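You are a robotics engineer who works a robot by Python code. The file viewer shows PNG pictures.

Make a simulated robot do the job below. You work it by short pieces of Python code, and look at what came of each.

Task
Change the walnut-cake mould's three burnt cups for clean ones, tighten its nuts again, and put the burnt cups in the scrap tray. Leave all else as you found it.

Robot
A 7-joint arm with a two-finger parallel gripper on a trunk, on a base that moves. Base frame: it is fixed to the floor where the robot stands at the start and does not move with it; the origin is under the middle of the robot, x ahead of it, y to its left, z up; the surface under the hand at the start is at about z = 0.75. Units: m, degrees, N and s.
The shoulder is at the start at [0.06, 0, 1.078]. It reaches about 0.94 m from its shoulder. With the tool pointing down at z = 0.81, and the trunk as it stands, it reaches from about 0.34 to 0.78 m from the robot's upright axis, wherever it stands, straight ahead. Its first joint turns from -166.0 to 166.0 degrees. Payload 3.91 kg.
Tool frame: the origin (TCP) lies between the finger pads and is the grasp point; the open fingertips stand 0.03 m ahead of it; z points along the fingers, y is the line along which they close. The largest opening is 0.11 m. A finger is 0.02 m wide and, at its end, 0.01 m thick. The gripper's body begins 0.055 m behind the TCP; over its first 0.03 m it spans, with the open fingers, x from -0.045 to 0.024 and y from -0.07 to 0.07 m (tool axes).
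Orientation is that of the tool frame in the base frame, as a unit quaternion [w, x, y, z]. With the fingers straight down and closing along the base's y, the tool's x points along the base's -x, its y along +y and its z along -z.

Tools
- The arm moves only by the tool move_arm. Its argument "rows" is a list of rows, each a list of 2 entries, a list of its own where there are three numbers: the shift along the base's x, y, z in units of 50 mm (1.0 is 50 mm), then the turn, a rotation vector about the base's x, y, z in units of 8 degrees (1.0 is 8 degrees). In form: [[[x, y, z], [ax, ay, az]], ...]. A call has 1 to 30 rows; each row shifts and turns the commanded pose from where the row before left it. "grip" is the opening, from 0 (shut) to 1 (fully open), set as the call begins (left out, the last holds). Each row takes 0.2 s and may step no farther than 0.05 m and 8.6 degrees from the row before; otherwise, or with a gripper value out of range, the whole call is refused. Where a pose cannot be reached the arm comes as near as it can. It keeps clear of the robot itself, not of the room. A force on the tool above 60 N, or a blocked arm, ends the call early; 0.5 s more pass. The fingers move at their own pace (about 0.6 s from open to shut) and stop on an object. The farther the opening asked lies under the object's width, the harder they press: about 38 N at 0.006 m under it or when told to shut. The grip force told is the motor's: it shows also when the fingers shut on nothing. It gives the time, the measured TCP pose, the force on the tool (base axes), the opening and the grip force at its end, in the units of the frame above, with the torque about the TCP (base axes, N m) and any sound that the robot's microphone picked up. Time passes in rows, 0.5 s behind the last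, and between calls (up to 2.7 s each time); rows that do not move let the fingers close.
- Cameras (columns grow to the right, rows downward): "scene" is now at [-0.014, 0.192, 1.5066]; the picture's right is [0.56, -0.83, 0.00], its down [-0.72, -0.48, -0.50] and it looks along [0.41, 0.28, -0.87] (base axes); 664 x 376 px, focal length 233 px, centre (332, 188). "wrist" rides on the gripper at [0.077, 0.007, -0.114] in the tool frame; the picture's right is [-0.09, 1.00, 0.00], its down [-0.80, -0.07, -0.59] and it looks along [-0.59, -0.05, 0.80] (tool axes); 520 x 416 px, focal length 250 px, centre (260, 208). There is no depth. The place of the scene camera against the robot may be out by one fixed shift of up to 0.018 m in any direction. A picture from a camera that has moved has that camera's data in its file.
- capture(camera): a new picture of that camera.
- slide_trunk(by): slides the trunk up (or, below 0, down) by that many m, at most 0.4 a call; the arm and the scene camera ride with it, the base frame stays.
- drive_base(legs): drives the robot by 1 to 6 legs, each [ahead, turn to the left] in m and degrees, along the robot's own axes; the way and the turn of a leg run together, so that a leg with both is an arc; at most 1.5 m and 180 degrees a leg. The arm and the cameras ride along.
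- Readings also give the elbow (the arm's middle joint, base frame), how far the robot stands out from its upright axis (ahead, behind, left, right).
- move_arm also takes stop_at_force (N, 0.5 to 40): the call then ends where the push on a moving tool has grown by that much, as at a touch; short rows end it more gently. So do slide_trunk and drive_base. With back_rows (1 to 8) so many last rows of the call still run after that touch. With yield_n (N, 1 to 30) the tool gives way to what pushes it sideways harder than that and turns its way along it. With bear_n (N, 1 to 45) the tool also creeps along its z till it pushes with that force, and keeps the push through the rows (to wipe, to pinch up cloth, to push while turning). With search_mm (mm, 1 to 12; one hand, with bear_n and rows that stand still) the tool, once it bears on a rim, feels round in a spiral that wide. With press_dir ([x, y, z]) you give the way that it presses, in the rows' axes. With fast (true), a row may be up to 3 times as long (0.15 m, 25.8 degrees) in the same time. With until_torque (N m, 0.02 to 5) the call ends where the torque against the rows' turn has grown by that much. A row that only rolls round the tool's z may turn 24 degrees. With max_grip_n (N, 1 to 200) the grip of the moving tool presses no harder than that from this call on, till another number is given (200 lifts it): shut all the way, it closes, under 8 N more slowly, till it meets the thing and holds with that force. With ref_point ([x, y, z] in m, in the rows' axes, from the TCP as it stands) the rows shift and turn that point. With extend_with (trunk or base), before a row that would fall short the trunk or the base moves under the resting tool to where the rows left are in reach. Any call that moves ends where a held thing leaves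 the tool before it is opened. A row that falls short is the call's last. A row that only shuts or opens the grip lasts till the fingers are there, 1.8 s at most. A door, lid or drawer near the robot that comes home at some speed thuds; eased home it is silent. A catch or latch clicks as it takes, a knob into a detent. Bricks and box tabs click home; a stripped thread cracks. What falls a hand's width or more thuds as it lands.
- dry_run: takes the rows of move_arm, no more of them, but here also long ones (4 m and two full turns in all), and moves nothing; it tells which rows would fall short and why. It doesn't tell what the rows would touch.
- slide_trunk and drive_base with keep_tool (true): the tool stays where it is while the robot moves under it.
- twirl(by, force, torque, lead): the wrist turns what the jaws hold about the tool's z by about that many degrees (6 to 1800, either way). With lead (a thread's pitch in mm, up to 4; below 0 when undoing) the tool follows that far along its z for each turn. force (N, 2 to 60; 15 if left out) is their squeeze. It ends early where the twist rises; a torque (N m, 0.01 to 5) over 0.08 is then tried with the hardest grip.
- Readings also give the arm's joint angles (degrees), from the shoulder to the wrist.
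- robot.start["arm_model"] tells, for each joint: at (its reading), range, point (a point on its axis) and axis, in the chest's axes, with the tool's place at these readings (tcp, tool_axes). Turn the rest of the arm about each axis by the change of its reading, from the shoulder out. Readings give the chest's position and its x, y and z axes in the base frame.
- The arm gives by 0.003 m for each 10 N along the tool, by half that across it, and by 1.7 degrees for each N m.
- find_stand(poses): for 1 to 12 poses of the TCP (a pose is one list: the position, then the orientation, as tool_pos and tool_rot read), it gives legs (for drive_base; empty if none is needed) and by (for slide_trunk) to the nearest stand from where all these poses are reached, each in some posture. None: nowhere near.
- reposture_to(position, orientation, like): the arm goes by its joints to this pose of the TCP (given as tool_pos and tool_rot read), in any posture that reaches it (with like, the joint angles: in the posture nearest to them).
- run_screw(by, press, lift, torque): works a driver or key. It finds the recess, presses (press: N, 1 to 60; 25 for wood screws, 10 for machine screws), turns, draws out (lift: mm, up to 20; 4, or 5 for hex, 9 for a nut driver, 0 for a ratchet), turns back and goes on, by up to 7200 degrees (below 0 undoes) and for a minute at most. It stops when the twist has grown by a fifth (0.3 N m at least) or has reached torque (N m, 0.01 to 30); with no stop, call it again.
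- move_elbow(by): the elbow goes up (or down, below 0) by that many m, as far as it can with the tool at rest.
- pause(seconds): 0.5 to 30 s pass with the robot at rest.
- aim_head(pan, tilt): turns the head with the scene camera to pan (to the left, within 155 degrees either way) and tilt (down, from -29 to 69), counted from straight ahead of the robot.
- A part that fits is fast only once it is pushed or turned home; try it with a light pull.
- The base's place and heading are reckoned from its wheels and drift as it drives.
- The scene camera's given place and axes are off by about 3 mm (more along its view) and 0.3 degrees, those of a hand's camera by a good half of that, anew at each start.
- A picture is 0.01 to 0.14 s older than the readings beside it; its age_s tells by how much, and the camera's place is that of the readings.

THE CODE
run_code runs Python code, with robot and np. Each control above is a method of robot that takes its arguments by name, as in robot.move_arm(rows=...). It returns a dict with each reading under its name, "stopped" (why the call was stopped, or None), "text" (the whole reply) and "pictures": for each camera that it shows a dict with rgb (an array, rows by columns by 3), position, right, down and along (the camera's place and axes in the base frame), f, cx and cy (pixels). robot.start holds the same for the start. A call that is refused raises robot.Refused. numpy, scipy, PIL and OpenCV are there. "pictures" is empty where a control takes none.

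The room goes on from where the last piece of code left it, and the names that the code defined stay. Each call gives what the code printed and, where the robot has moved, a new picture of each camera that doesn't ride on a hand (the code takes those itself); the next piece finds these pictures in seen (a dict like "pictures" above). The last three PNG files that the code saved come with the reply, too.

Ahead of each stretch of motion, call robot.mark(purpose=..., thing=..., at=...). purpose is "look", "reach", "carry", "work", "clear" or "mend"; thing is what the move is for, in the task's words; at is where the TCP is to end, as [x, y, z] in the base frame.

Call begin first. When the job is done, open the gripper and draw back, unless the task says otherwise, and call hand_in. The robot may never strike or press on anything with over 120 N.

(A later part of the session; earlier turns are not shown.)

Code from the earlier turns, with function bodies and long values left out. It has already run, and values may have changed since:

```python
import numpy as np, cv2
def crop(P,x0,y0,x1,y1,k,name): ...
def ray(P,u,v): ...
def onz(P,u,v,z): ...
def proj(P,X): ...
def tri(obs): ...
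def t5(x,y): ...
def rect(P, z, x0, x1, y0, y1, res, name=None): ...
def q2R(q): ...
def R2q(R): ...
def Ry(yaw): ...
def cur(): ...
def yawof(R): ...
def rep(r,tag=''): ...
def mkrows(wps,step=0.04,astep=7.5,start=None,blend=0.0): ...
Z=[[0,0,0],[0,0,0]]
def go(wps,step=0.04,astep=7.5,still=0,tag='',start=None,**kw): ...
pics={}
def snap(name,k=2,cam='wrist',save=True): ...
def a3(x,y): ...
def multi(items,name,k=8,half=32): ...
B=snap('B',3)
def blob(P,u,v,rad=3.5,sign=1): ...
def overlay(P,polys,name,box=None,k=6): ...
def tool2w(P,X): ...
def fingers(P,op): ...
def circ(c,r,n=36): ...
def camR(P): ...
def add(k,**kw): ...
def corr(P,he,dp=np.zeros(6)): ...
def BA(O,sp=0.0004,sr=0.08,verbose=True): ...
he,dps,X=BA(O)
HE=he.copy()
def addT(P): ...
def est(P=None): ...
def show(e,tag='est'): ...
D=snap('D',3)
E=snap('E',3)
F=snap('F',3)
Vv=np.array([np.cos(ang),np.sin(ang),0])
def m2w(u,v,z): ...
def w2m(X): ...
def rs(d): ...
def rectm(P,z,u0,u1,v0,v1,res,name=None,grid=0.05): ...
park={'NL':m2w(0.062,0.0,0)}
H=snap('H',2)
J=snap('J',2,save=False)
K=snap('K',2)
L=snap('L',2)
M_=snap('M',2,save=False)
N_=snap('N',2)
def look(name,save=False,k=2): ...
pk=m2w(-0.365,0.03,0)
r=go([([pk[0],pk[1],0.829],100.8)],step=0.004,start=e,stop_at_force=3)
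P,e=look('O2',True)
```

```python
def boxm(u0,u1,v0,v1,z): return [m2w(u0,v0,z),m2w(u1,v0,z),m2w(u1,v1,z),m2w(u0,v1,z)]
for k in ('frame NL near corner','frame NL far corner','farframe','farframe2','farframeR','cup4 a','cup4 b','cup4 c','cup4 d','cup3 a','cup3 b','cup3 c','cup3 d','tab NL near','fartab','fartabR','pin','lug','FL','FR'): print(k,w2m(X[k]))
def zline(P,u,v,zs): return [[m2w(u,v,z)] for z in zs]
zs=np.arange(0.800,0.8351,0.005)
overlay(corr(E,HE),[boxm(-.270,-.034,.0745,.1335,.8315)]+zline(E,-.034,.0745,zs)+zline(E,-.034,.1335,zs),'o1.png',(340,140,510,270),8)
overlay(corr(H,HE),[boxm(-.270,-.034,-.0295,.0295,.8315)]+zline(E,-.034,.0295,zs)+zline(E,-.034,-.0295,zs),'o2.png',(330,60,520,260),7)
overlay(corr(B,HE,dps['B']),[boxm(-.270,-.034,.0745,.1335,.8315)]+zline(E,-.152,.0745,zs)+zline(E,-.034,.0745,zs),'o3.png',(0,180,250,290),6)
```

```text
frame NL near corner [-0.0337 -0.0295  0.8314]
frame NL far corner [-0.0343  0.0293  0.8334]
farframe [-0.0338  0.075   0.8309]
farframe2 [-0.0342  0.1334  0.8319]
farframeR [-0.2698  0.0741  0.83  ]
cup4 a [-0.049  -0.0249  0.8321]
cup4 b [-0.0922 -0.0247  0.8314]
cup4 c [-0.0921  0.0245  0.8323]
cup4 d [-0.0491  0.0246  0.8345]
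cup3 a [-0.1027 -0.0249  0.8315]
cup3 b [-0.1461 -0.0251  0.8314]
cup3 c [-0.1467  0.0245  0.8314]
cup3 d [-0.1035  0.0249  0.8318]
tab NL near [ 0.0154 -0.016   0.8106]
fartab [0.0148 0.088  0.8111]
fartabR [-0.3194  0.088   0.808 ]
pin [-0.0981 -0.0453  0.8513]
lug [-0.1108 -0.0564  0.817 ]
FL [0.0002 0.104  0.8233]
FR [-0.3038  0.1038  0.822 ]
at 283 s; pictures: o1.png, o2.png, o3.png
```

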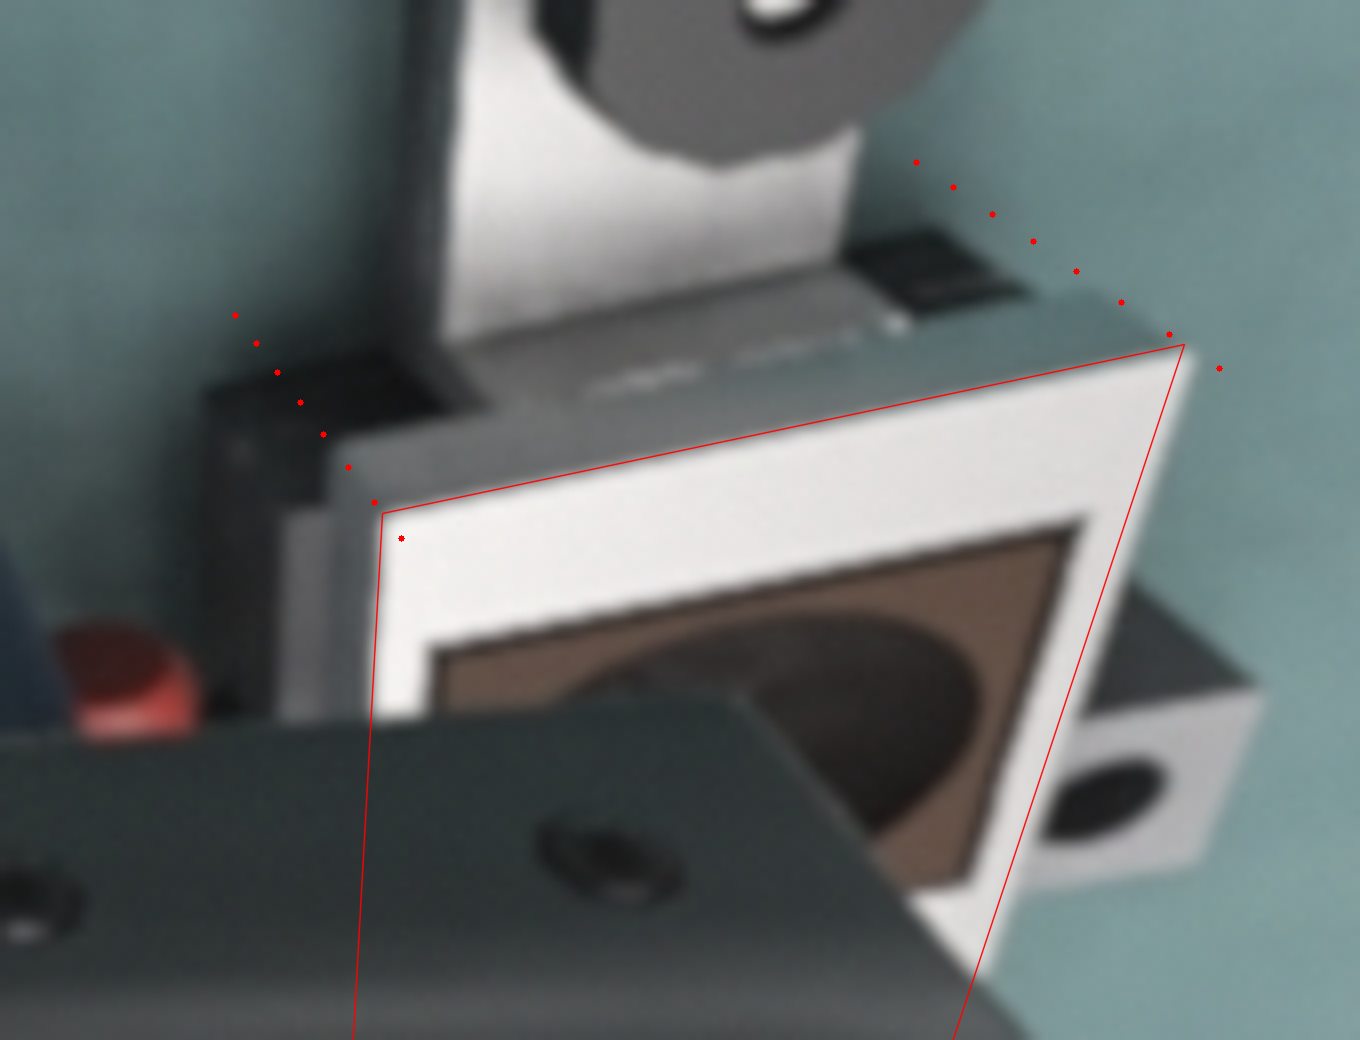

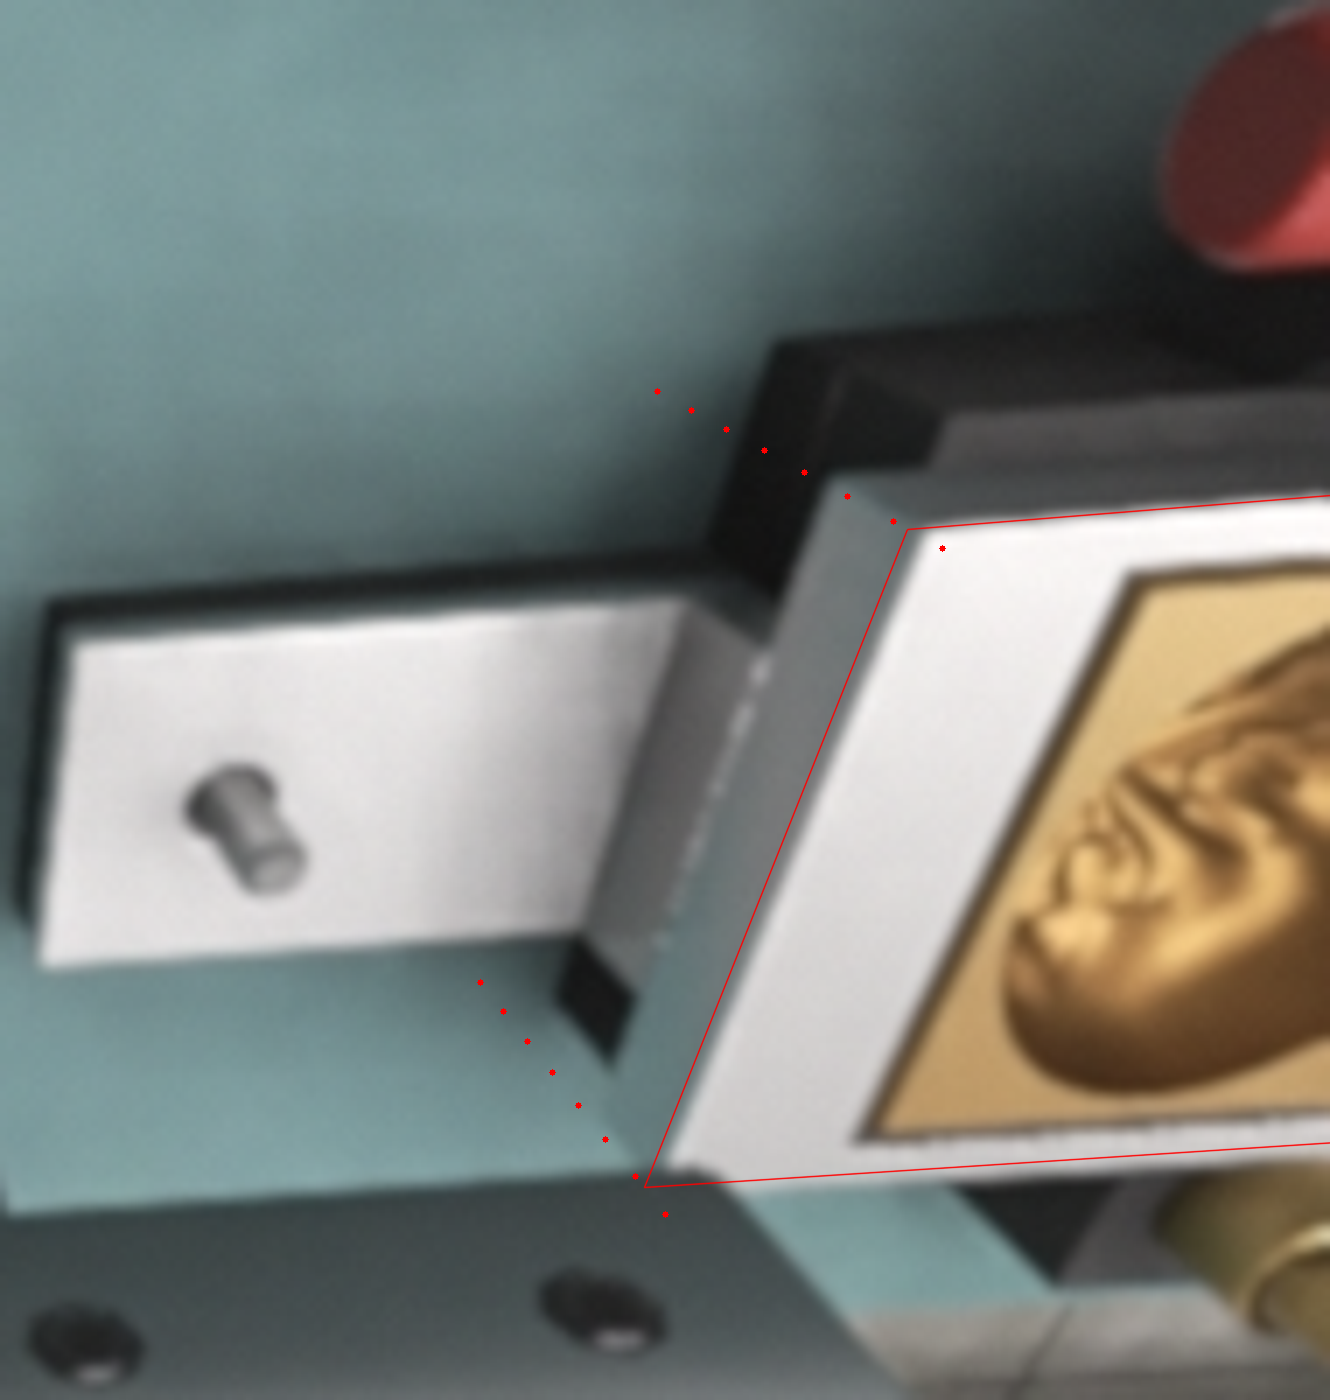

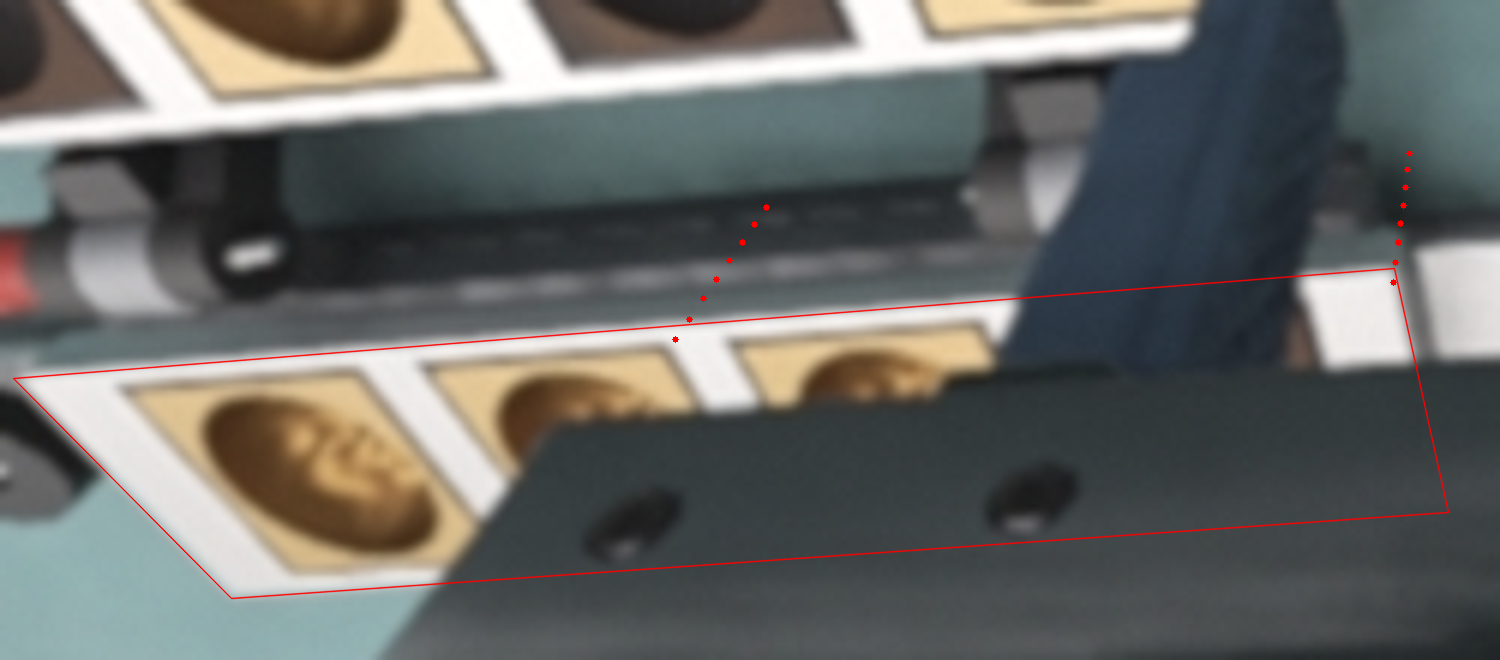

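```python
def release(e,grip,up=0.03,n=2,step=0.015):
    rows=[Z]*n+mkrows([(e[0]+[0,0,up],None,step)],start=e)
    r=rep(robot.move_arm(rows=rows,grip=grip),'release'); return (e[0]+[0,0,up],e[1])
robot.mark(purpose='clear',thing='near right nut',at=(e[0]+[0,0,0.03]).tolist())
e1=release(e,0.37)
c=m2w(-0.152,0,0.850)
robot.mark(purpose='reach',thing='near retaining frame of the mould',at=c.tolist())
r=go([(m2w(-0.34,0.026,0.895),100.8),(m2w(-0.28,0.012,0.915),None),(m2w(-0.18,0,0.905),None),(m2w(-0.152,0,0.878),None,0.02)],start=e1,still=1,grip=0.72,max_grip_n=40)
P,e=look('P1')
overlay(corr(P,HE),[boxm(-.270,-.034,.0745,.1335,.8315),boxm(-.270,-.034,-.0295,.0295,.8315)]+fingers(P,r['opening']),'o.png',(0,0,520,260),3)
```

```text
release t=284.1 pos [0.3959 0.0308 0.8629] yaw 101.0 z [-0.0062  0.0051 -1.    ] F [-0.4, 0.1, -0.4] M [0.0, 0.0, 0.02] open 0.0403 gf 0.1 stop None
    joints allow a turn about the tool's z of : [330.0, -140.0]
 t=286.4 pos [0.3257 0.2381 0.8765] yaw 100.9 z [ 0.001   0.0044 -1.    ] F [-0.1, 0.4, 0.4] M [-0.02, -0.01, 0.01] open 0.079 gf 0.1 stop None
    joints allow a turn about the tool's z of : [300.0, -180.0]
P1 [0.3252 0.2384 0.8776] yaw 100.93 [ 0.0024  0.0049 -1.    ]
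at 286 s; pictures: scene, o.png
```

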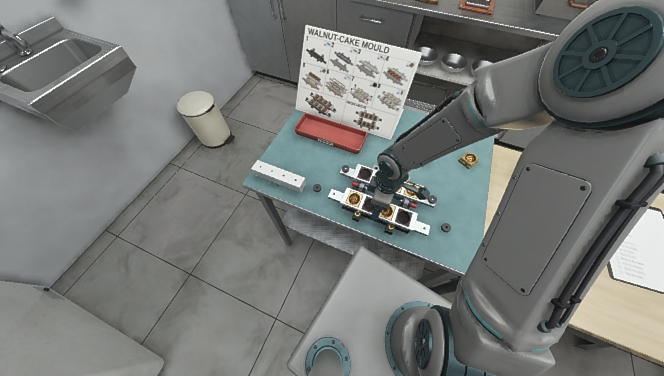

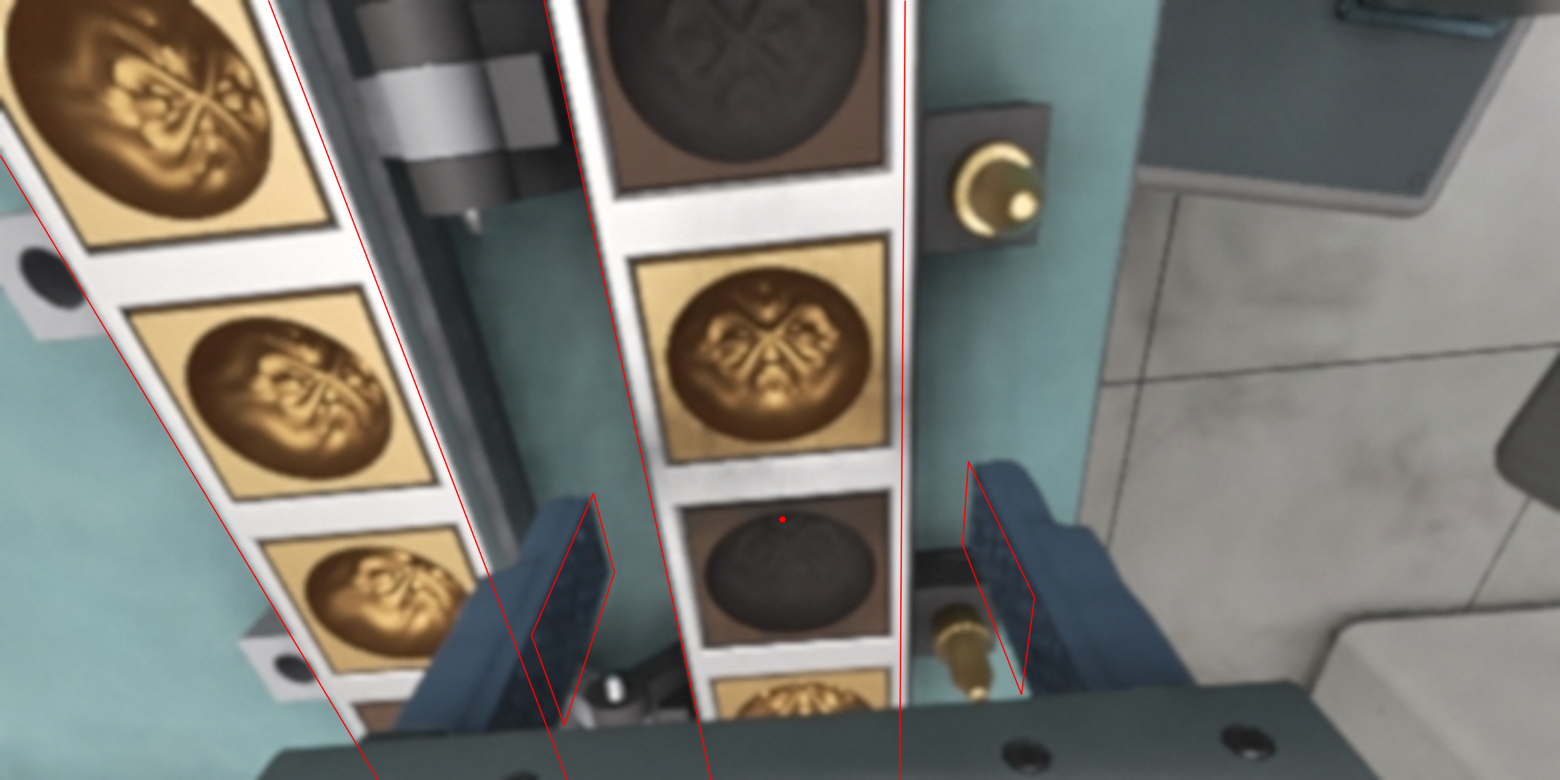

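```python
r=go([(m2w(-0.152,-0.0008,0.850),100.8)],step=0.012,start=e,stop_at_force=8)
P,e=look('P2')
print(w2m(e[0]))
r=rep(robot.move_arm(rows=[Z]*4,grip=0.0,max_grip_n=40))
P,e=look('P3',True,3); grabN=e; print(w2m(e[0]))
```

```text
t=287.9 pos [0.3283 0.2341 0.8499] yaw 100.8 z [-0.0085 -0.0008 -1.    ] F [0.1, 1.0, 0.2] M [0.0, 0.01, 0.04] open 0.079 gf 0.1 stop None
    joints allow a turn about the tool's z of : [300.0, -180.0]
P2 [0.3291 0.2342 0.8503] yaw 100.72 [-0.0047  0.0012 -1.    ]
[-0.1534  0.0009  0.8503]
 t=289.0 pos [0.3277 0.234  0.8483] yaw 100.8 z [-0.0087  0.002  -1.    ] F [-0.7, 0.4, 1.5] M [0.04, 0.02, 0.04] open 0.0662 gf 37.8 stop None
    mean force : [-1.02, -0.22, 0.59]
    joints allow a turn about the tool's z of : [300.0, -180.0]
P3 [0.3275 0.2344 0.8488] yaw 100.76 [-0.006   0.0031 -1.    ]
[-0.1529 -0.0007  0.8488]
at 289 s; pictures: scene, P3.png
```

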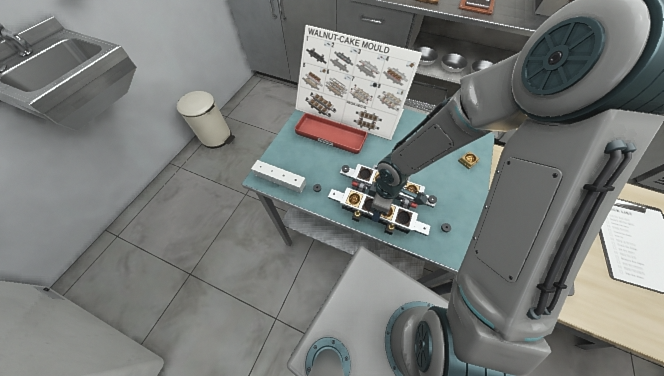

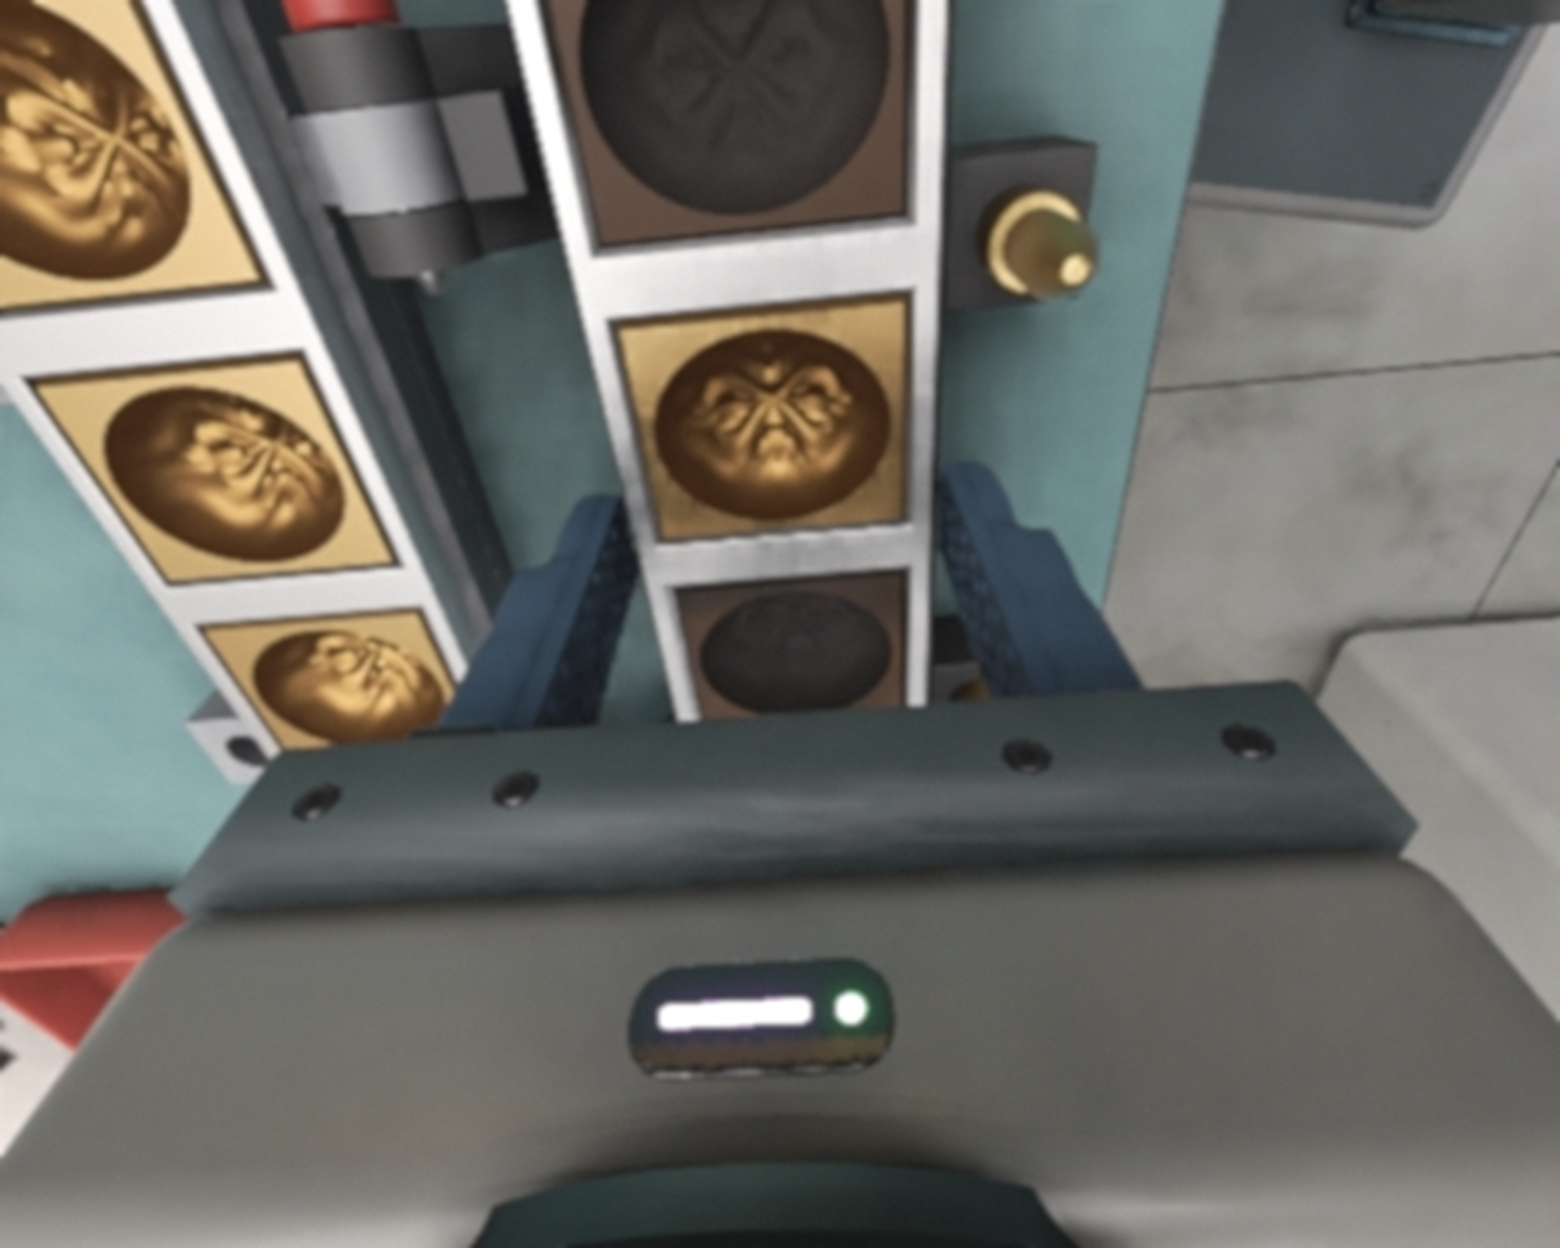

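```python
def onv(P,u,v,vv):
    o,d=ray(P,u,v); t=(vv-w2m(o)[1])/(d@Vv); return w2m(o+t*d)
Hc=corr(H,HE); Ec=corr(E,HE)
for vv in (0.033,0.034):
    print('rail top',onv(Hc,330+945/7,60+412/7,vv),onv(Ec,340+283/8,140+515/8,0.104-vv),'bottom',onv(Hc,330+778/7,60+343/7,vv),onv(Ec,340+205/8,140+397/8,0.104-vv))
print('frame',onv(Hc,330+925/7,60+531/7,0.0295),onv(Hc,330+832/7,60+482/7,0.0295),onv(Ec,340+384/8,140+515/8,0.0745),onv(Ec,340+332/8,140+447/8,0.0745))
P=pics['P3']
Pc=corr(P,HE)
overlay(Pc,[boxm(-.270,-.034,-.0295,.0295,.8315),boxm(-.270,-.034,-.0335,.0335,.8215)],'o.png',(170,110,370,250),7)
```

```text
rail top [-0.0427  0.033   0.8197] [-0.0413  0.071   0.8207] bottom [-0.0417  0.033   0.8014] [-0.0411  0.071   0.802 ]
rail top [-0.0406  0.034   0.8224] [-0.0391  0.07    0.8233] bottom [-0.0395  0.034   0.8045] [-0.0389  0.07    0.8049]
frame [-0.0348  0.0295  0.832 ] [-0.0346  0.0295  0.8222] [-0.034   0.0745  0.8319] [-0.0342  0.0745  0.8218]
at 289 s; pictures: o.png
```

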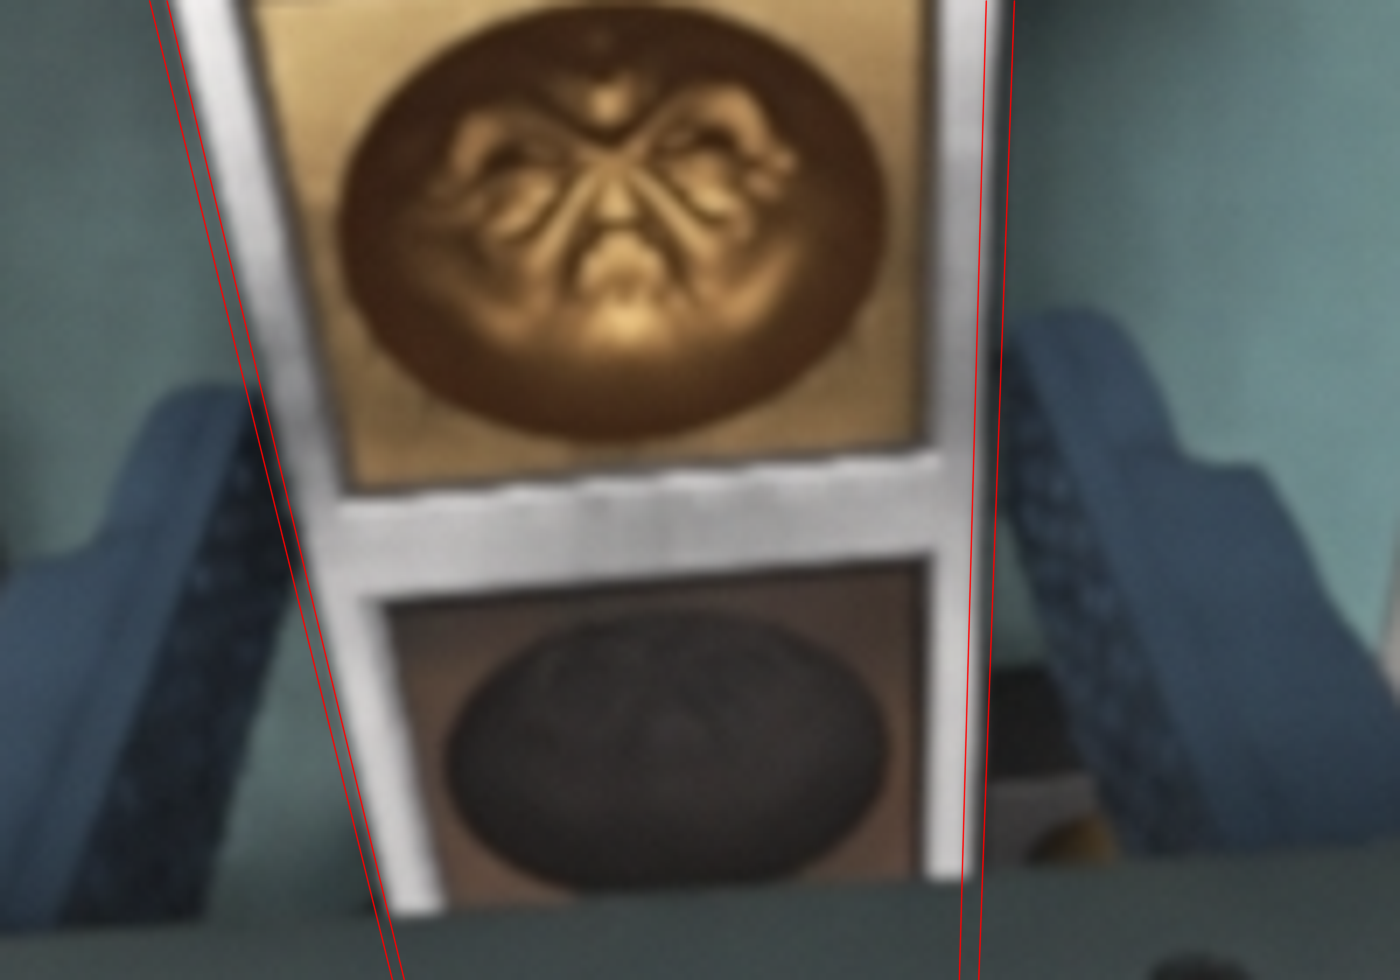

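```python
robot.mark(purpose='mend',thing='near retaining frame of the mould',at=m2w(-0.152,-0.0007,0.853).tolist())
e=est(pics['P3'])
rows=[Z]+mkrows([(m2w(-0.152,-0.0007,0.8528),100.8)],start=e)
r=rep(robot.move_arm(rows=rows,grip=0.66))
P,e=look('P4'); print(w2m(e[0]))
r=rep(robot.move_arm(rows=[Z]*3,grip=0.0,max_grip_n=40))
P,e=look('P5',True,3); grabN=e; print(w2m(e[0]))
```

```text
t=290.2 pos [0.3292 0.2348 0.8531] yaw 100.7 z [ 0.0044 -0.001  -1.    ] F [-0.1, 0.3, -0.6] M [-0.01, -0.01, 0.01] open 0.0733 gf 0.0 stop None
    joints allow a turn about the tool's z of : [300.0, -180.0]
P4 [0.3291 0.2348 0.8535] yaw 100.68 [ 0.0045  0.0002 -1.    ]
[-0.1528  0.001   0.8535]
 t=291.1 pos [0.3287 0.2349 0.8531] yaw 100.9 z [ 0.0028  0.0003 -1.    ] F [-0.7, -0.7, -1.1] M [-0.01, 0.01, -0.01] open 0.0585 gf 37.7 stop None
    mean force : [-0.62, -0.53, 0.51]
    joints allow a turn about the tool's z of : [300.0, -180.0]
P5 [0.3286 0.2349 0.8535] yaw 100.71 [ 0.0039 -0.0005 -1.    ]
[-0.1526  0.0005  0.8535]
at 291 s; pictures: scene, P5.png
```

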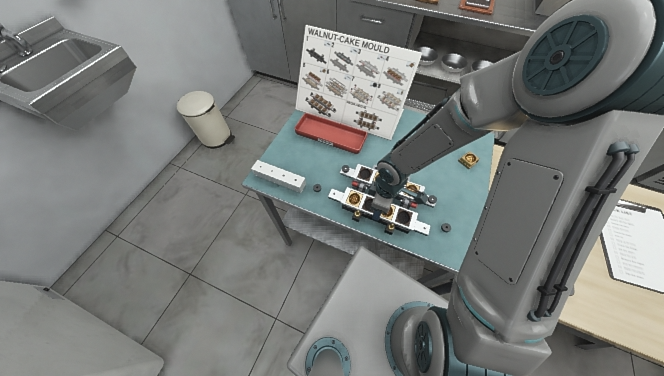

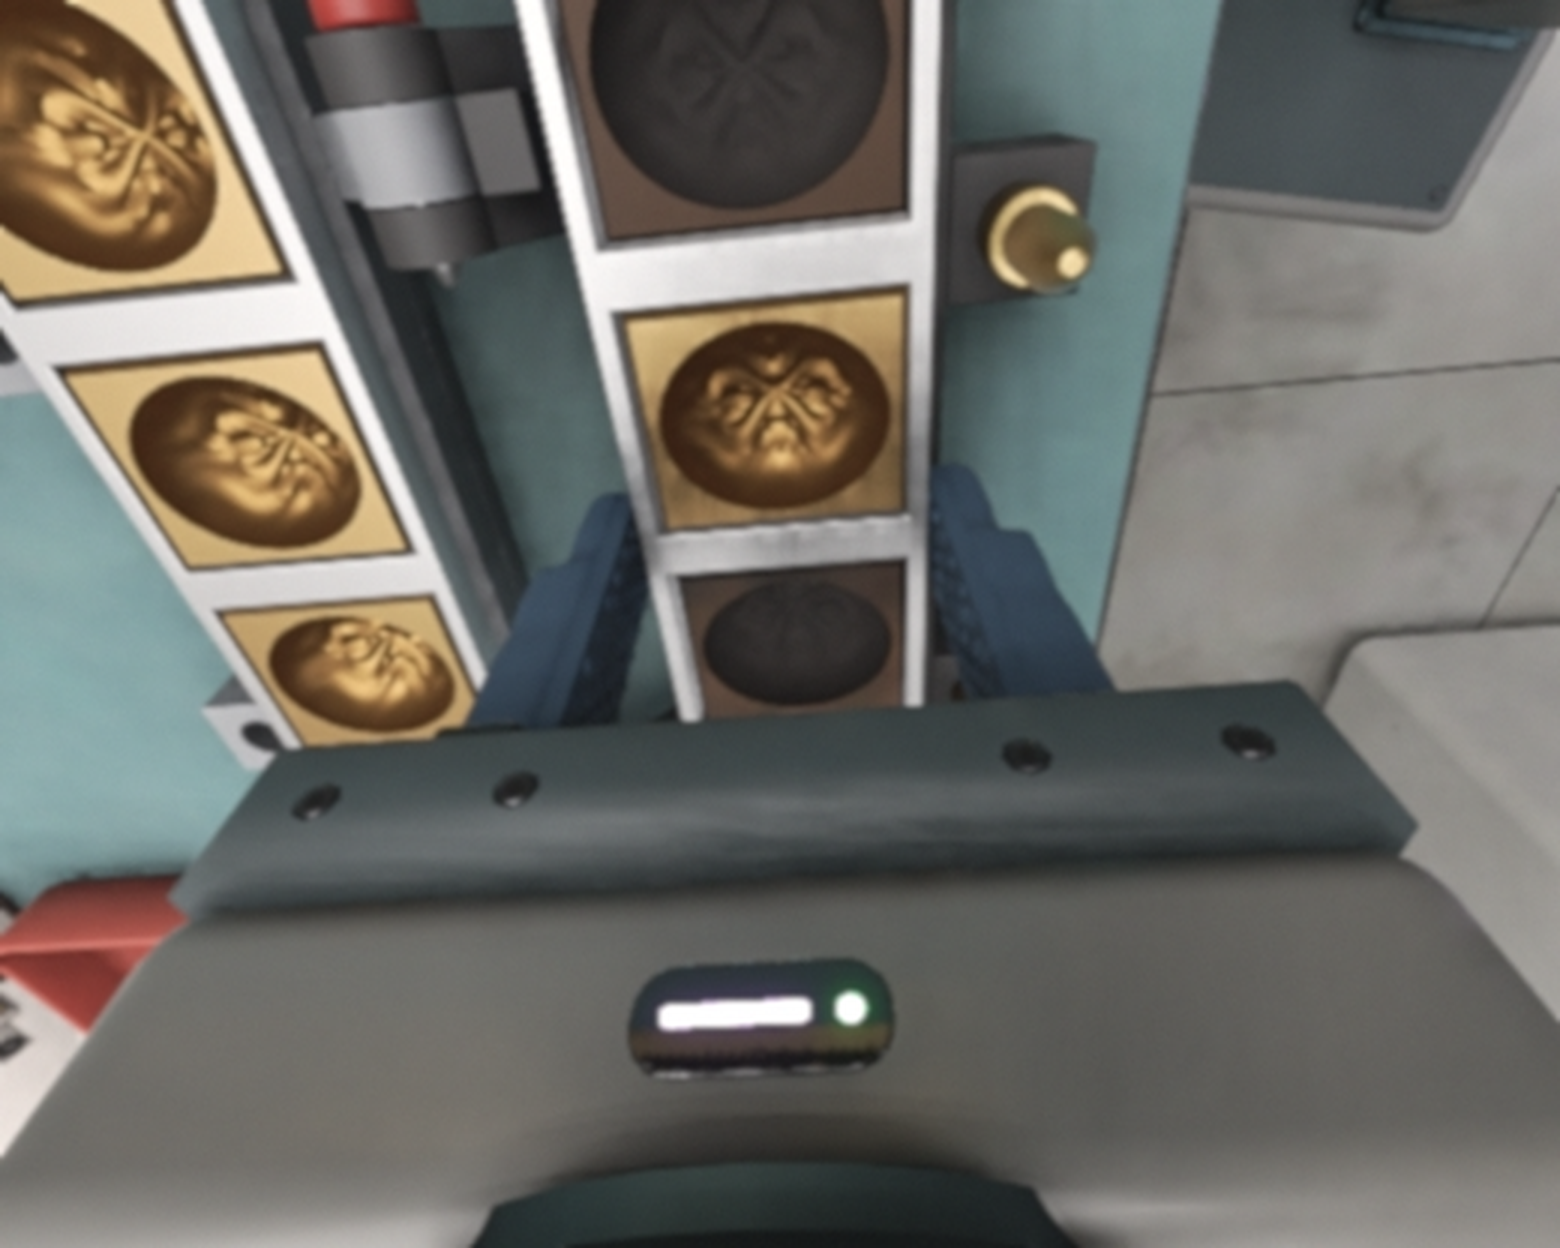

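```python
fp=m2w(0.14,0.128,0.845)
robot.mark(purpose='carry',thing='near retaining frame of the mould',at=fp.tolist())
r=go([(e[0]+[0,0,0.024],None,0.004)],start=e,stop_at_force=10,still=2)
P,e=look('P6',True,3); print(w2m(e[0]))
```

```text
t=293.0 pos [0.329  0.2338 0.8785] yaw 100.9 z [ 0.0028  0.0003 -1.    ] F [0.8, 0.1, -1.0] M [-0.02, 0.0, 0.0] open 0.0585 gf 38.5 stop None
    mean force : [-0.14, 0.26, -1.72]
    joints allow a turn about the tool's z of : [300.0, -180.0]
P6 [0.3296 0.2351 0.8802] yaw 100.79 [ 0.0033 -0.002  -1.    ]
[-0.1526  0.0015  0.8802]
at 293 s; pictures: scene, P6.png
```

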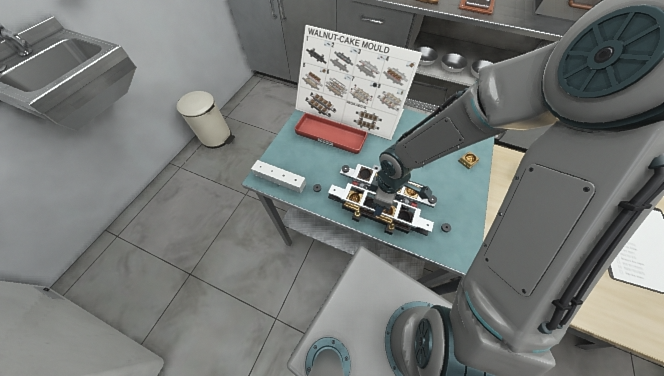

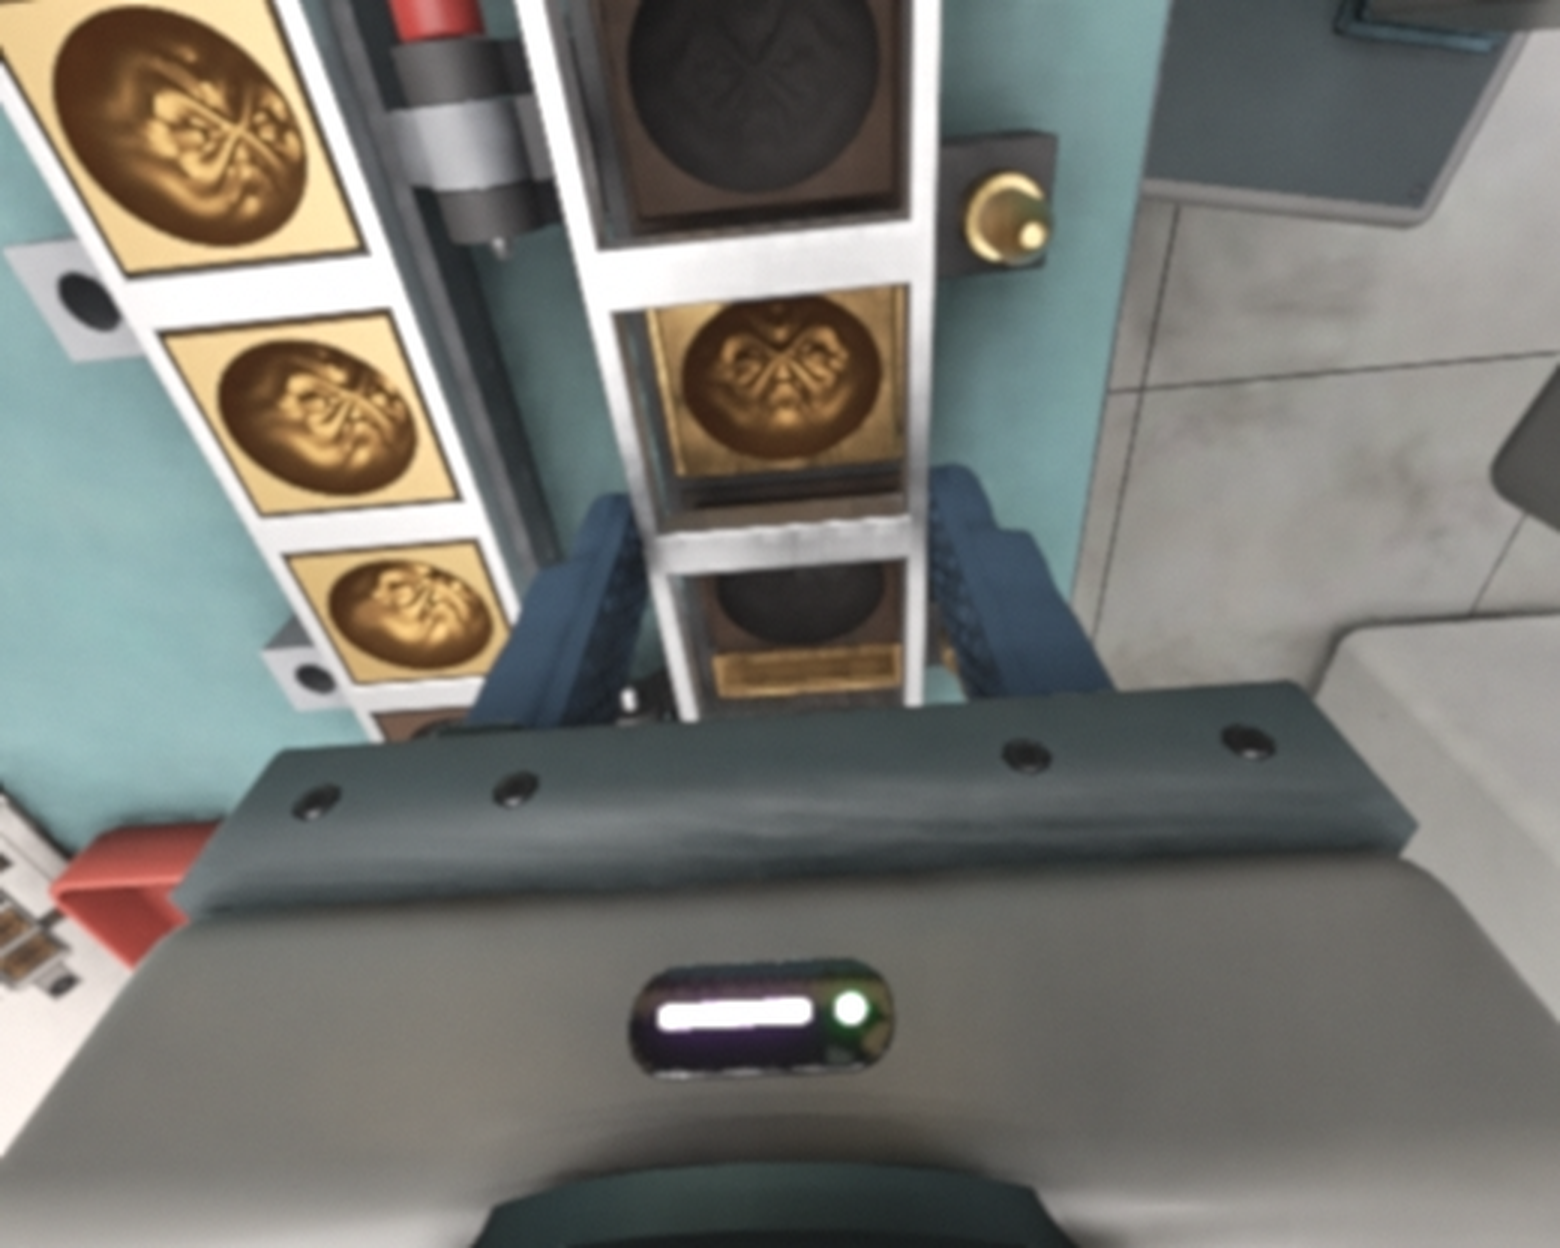

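```python
r=go([(e[0]+[0,0,0.025],None,0.0125),(m2w(-0.13,0.012,0.92),101.5,0.025),(m2w(0.11,0.116,0.92),111.5,0.035),(m2w(0.14,0.128,0.905),112.8,0.02),(m2w(0.14,0.128,0.868),112.8,0.014)],start=e,still=1)
P,e=look('P7',True,2); print(w2m(e[0]),r['joint angles'])
Sx=snap('Sx',cam='scene',save=False); crop(Sx,240,110,440,260,6,'s.png')
```

```text
t=297.0 pos [0.3994 0.5463 0.867 ] yaw 112.6 z [ 0.0017 -0.0011 -1.    ] F [0.5, -0.3, -1.6] M [0.02, -0.01, -0.01] open 0.0585 gf 38.0 stop None
    joints allow a turn about the tool's z of : [250.0, -150.0]
P7 [0.399  0.5463 0.8669] yaw 112.77 [-0.0005 -0.0001 -1.    ]
[0.1401 0.128  0.8669] [-41.7, 61.2, 31.0, 69.7, -32.3, 57.5, -36.1]
at 297 s; pictures: scene, P7.png, s.png
```

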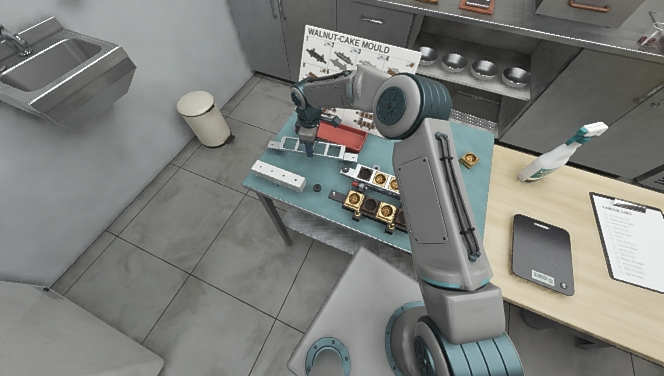

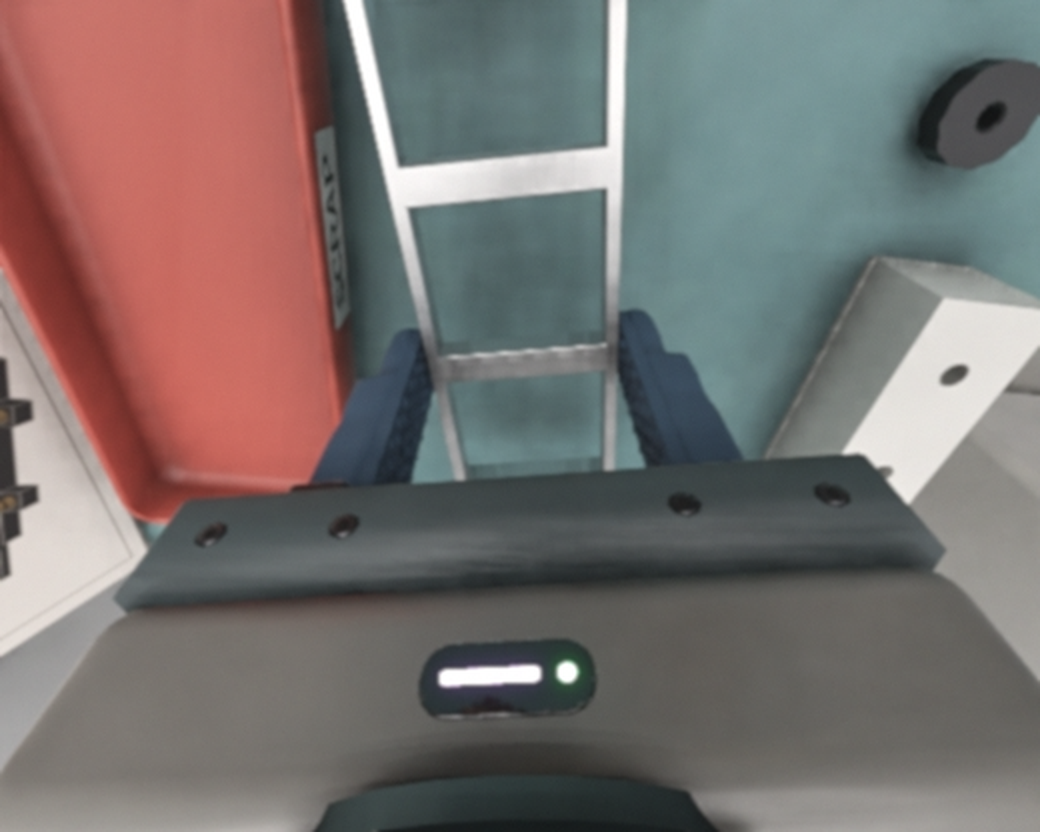

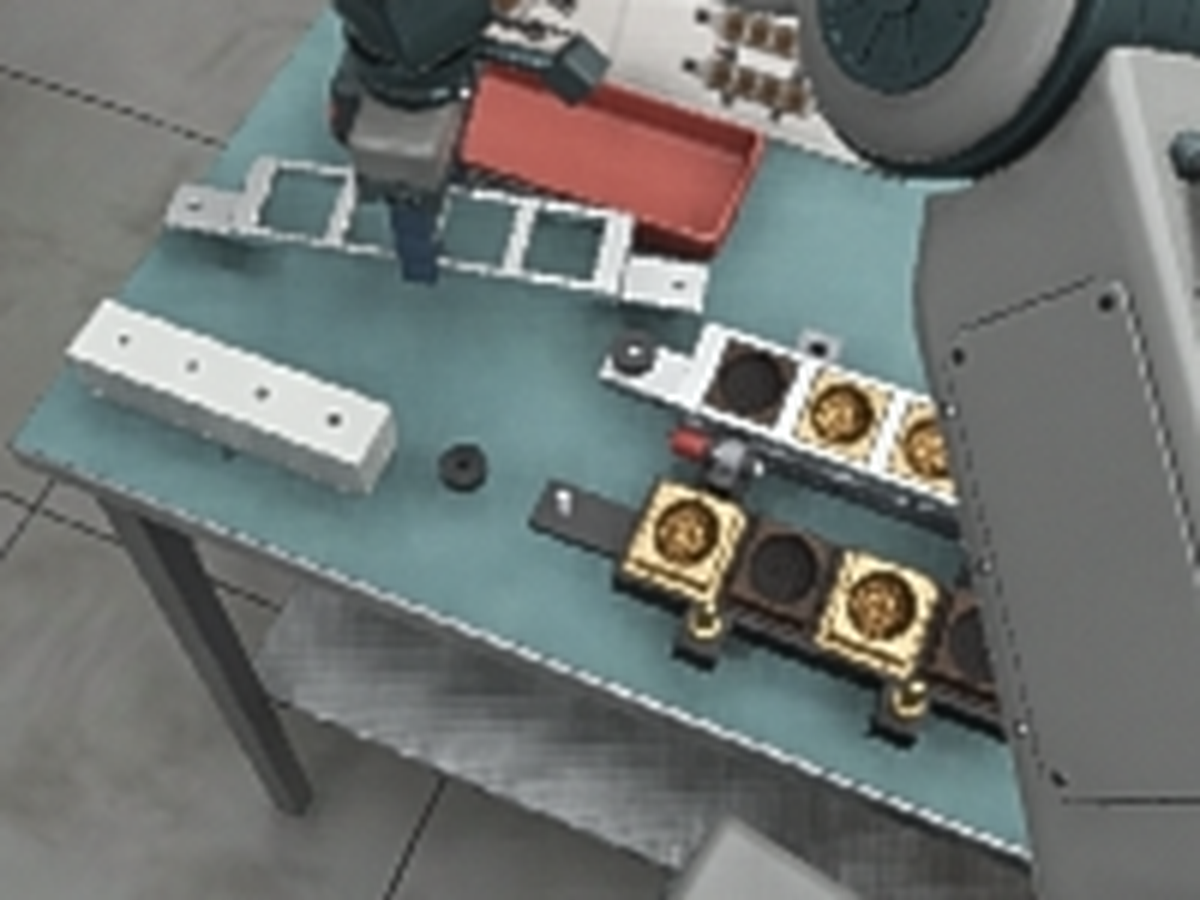

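```python
r=go([(m2w(0.14,0.128,0.852),112.8,0.008),(m2w(0.14,0.128,0.840),112.8,0.003)],start=e,stop_at_force=4)
P,e=look('P8'); print(w2m(e[0])); park['frameN']=e
if r['stopped'] and abs(e[0][2]-0.8455)<0.003:
    robot.mark(purpose='clear',thing='near retaining frame of the mould',at=(e[0]+[0,0,0.03]).tolist())
    e1=release(e,0.66)
    robot.mark(purpose='reach',thing='first burnt cup',at=m2w(-0.125,0,0.853).tolist())
    r=go([(m2w(0.115,0.116,0.905),111.5,0.03),(m2w(0.06,0.09,0.925),109),(m2w(-0.07,0.025,0.925),103),(m2w(-0.11,0.006,0.91),100.8,0.025),(m2w(-0.125,0,0.885),100.8,0.016)],start=e1,still=2,grip=0.6)
    P,e=look('Q1',True,3); print(w2m(e[0]))
```

```text
t=298.9 pos [0.3988 0.5442 0.845 ] yaw 112.6 z [ 0.0017 -0.0011 -1.    ] F [-0.3, -0.1, -1.7] M [-0.03, 0.01, 0.01] open 0.0585 gf 37.9 stop stopped in row 6: the force on the tool changed by as much as was asked; the commanded pose now lies on the row's line, as far along as the tool got
    joints allow a turn about the tool's z of : [250.0, -150.0]
    stopped in row 6 : the force on the tool changed by as much as was asked; the commanded pose now lies on the row's line, as far along as the tool got
P8 [0.3981 0.5434 0.8469] yaw 112.70 [-0.001 -0.    -1.   ]
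[0.1374 0.1266 0.8469]
release t=300.4 pos [0.3978 0.5439 0.8771] yaw 112.6 z [ 0.0017 -0.0011 -1.    ] F [0.0, 1.1, -0.4] M [0.02, -0.01, -0.01] open 0.0728 gf 0.0 stop None
    joints allow a turn about the tool's z of : [250.0, -150.0]
 t=303.3 pos [0.3236 0.2621 0.8838] yaw 101.0 z [ 0.0023  0.0059 -1.    ] F [-1.4, -0.2, 0.1] M [0.01, 0.02, -0.01] open 0.0659 gf 0.0 stop None
    mean force : [0.32, -0.26, -0.25]
    joints allow a turn about the tool's z of : [290.0, -180.0]
Q1 [0.3238 0.2619 0.8828] yaw 100.94 [ 0.0029  0.005  -1.    ]
[-0.1252  0.0008  0.8828]
at 303 s; pictures: scene, Q1.png
```

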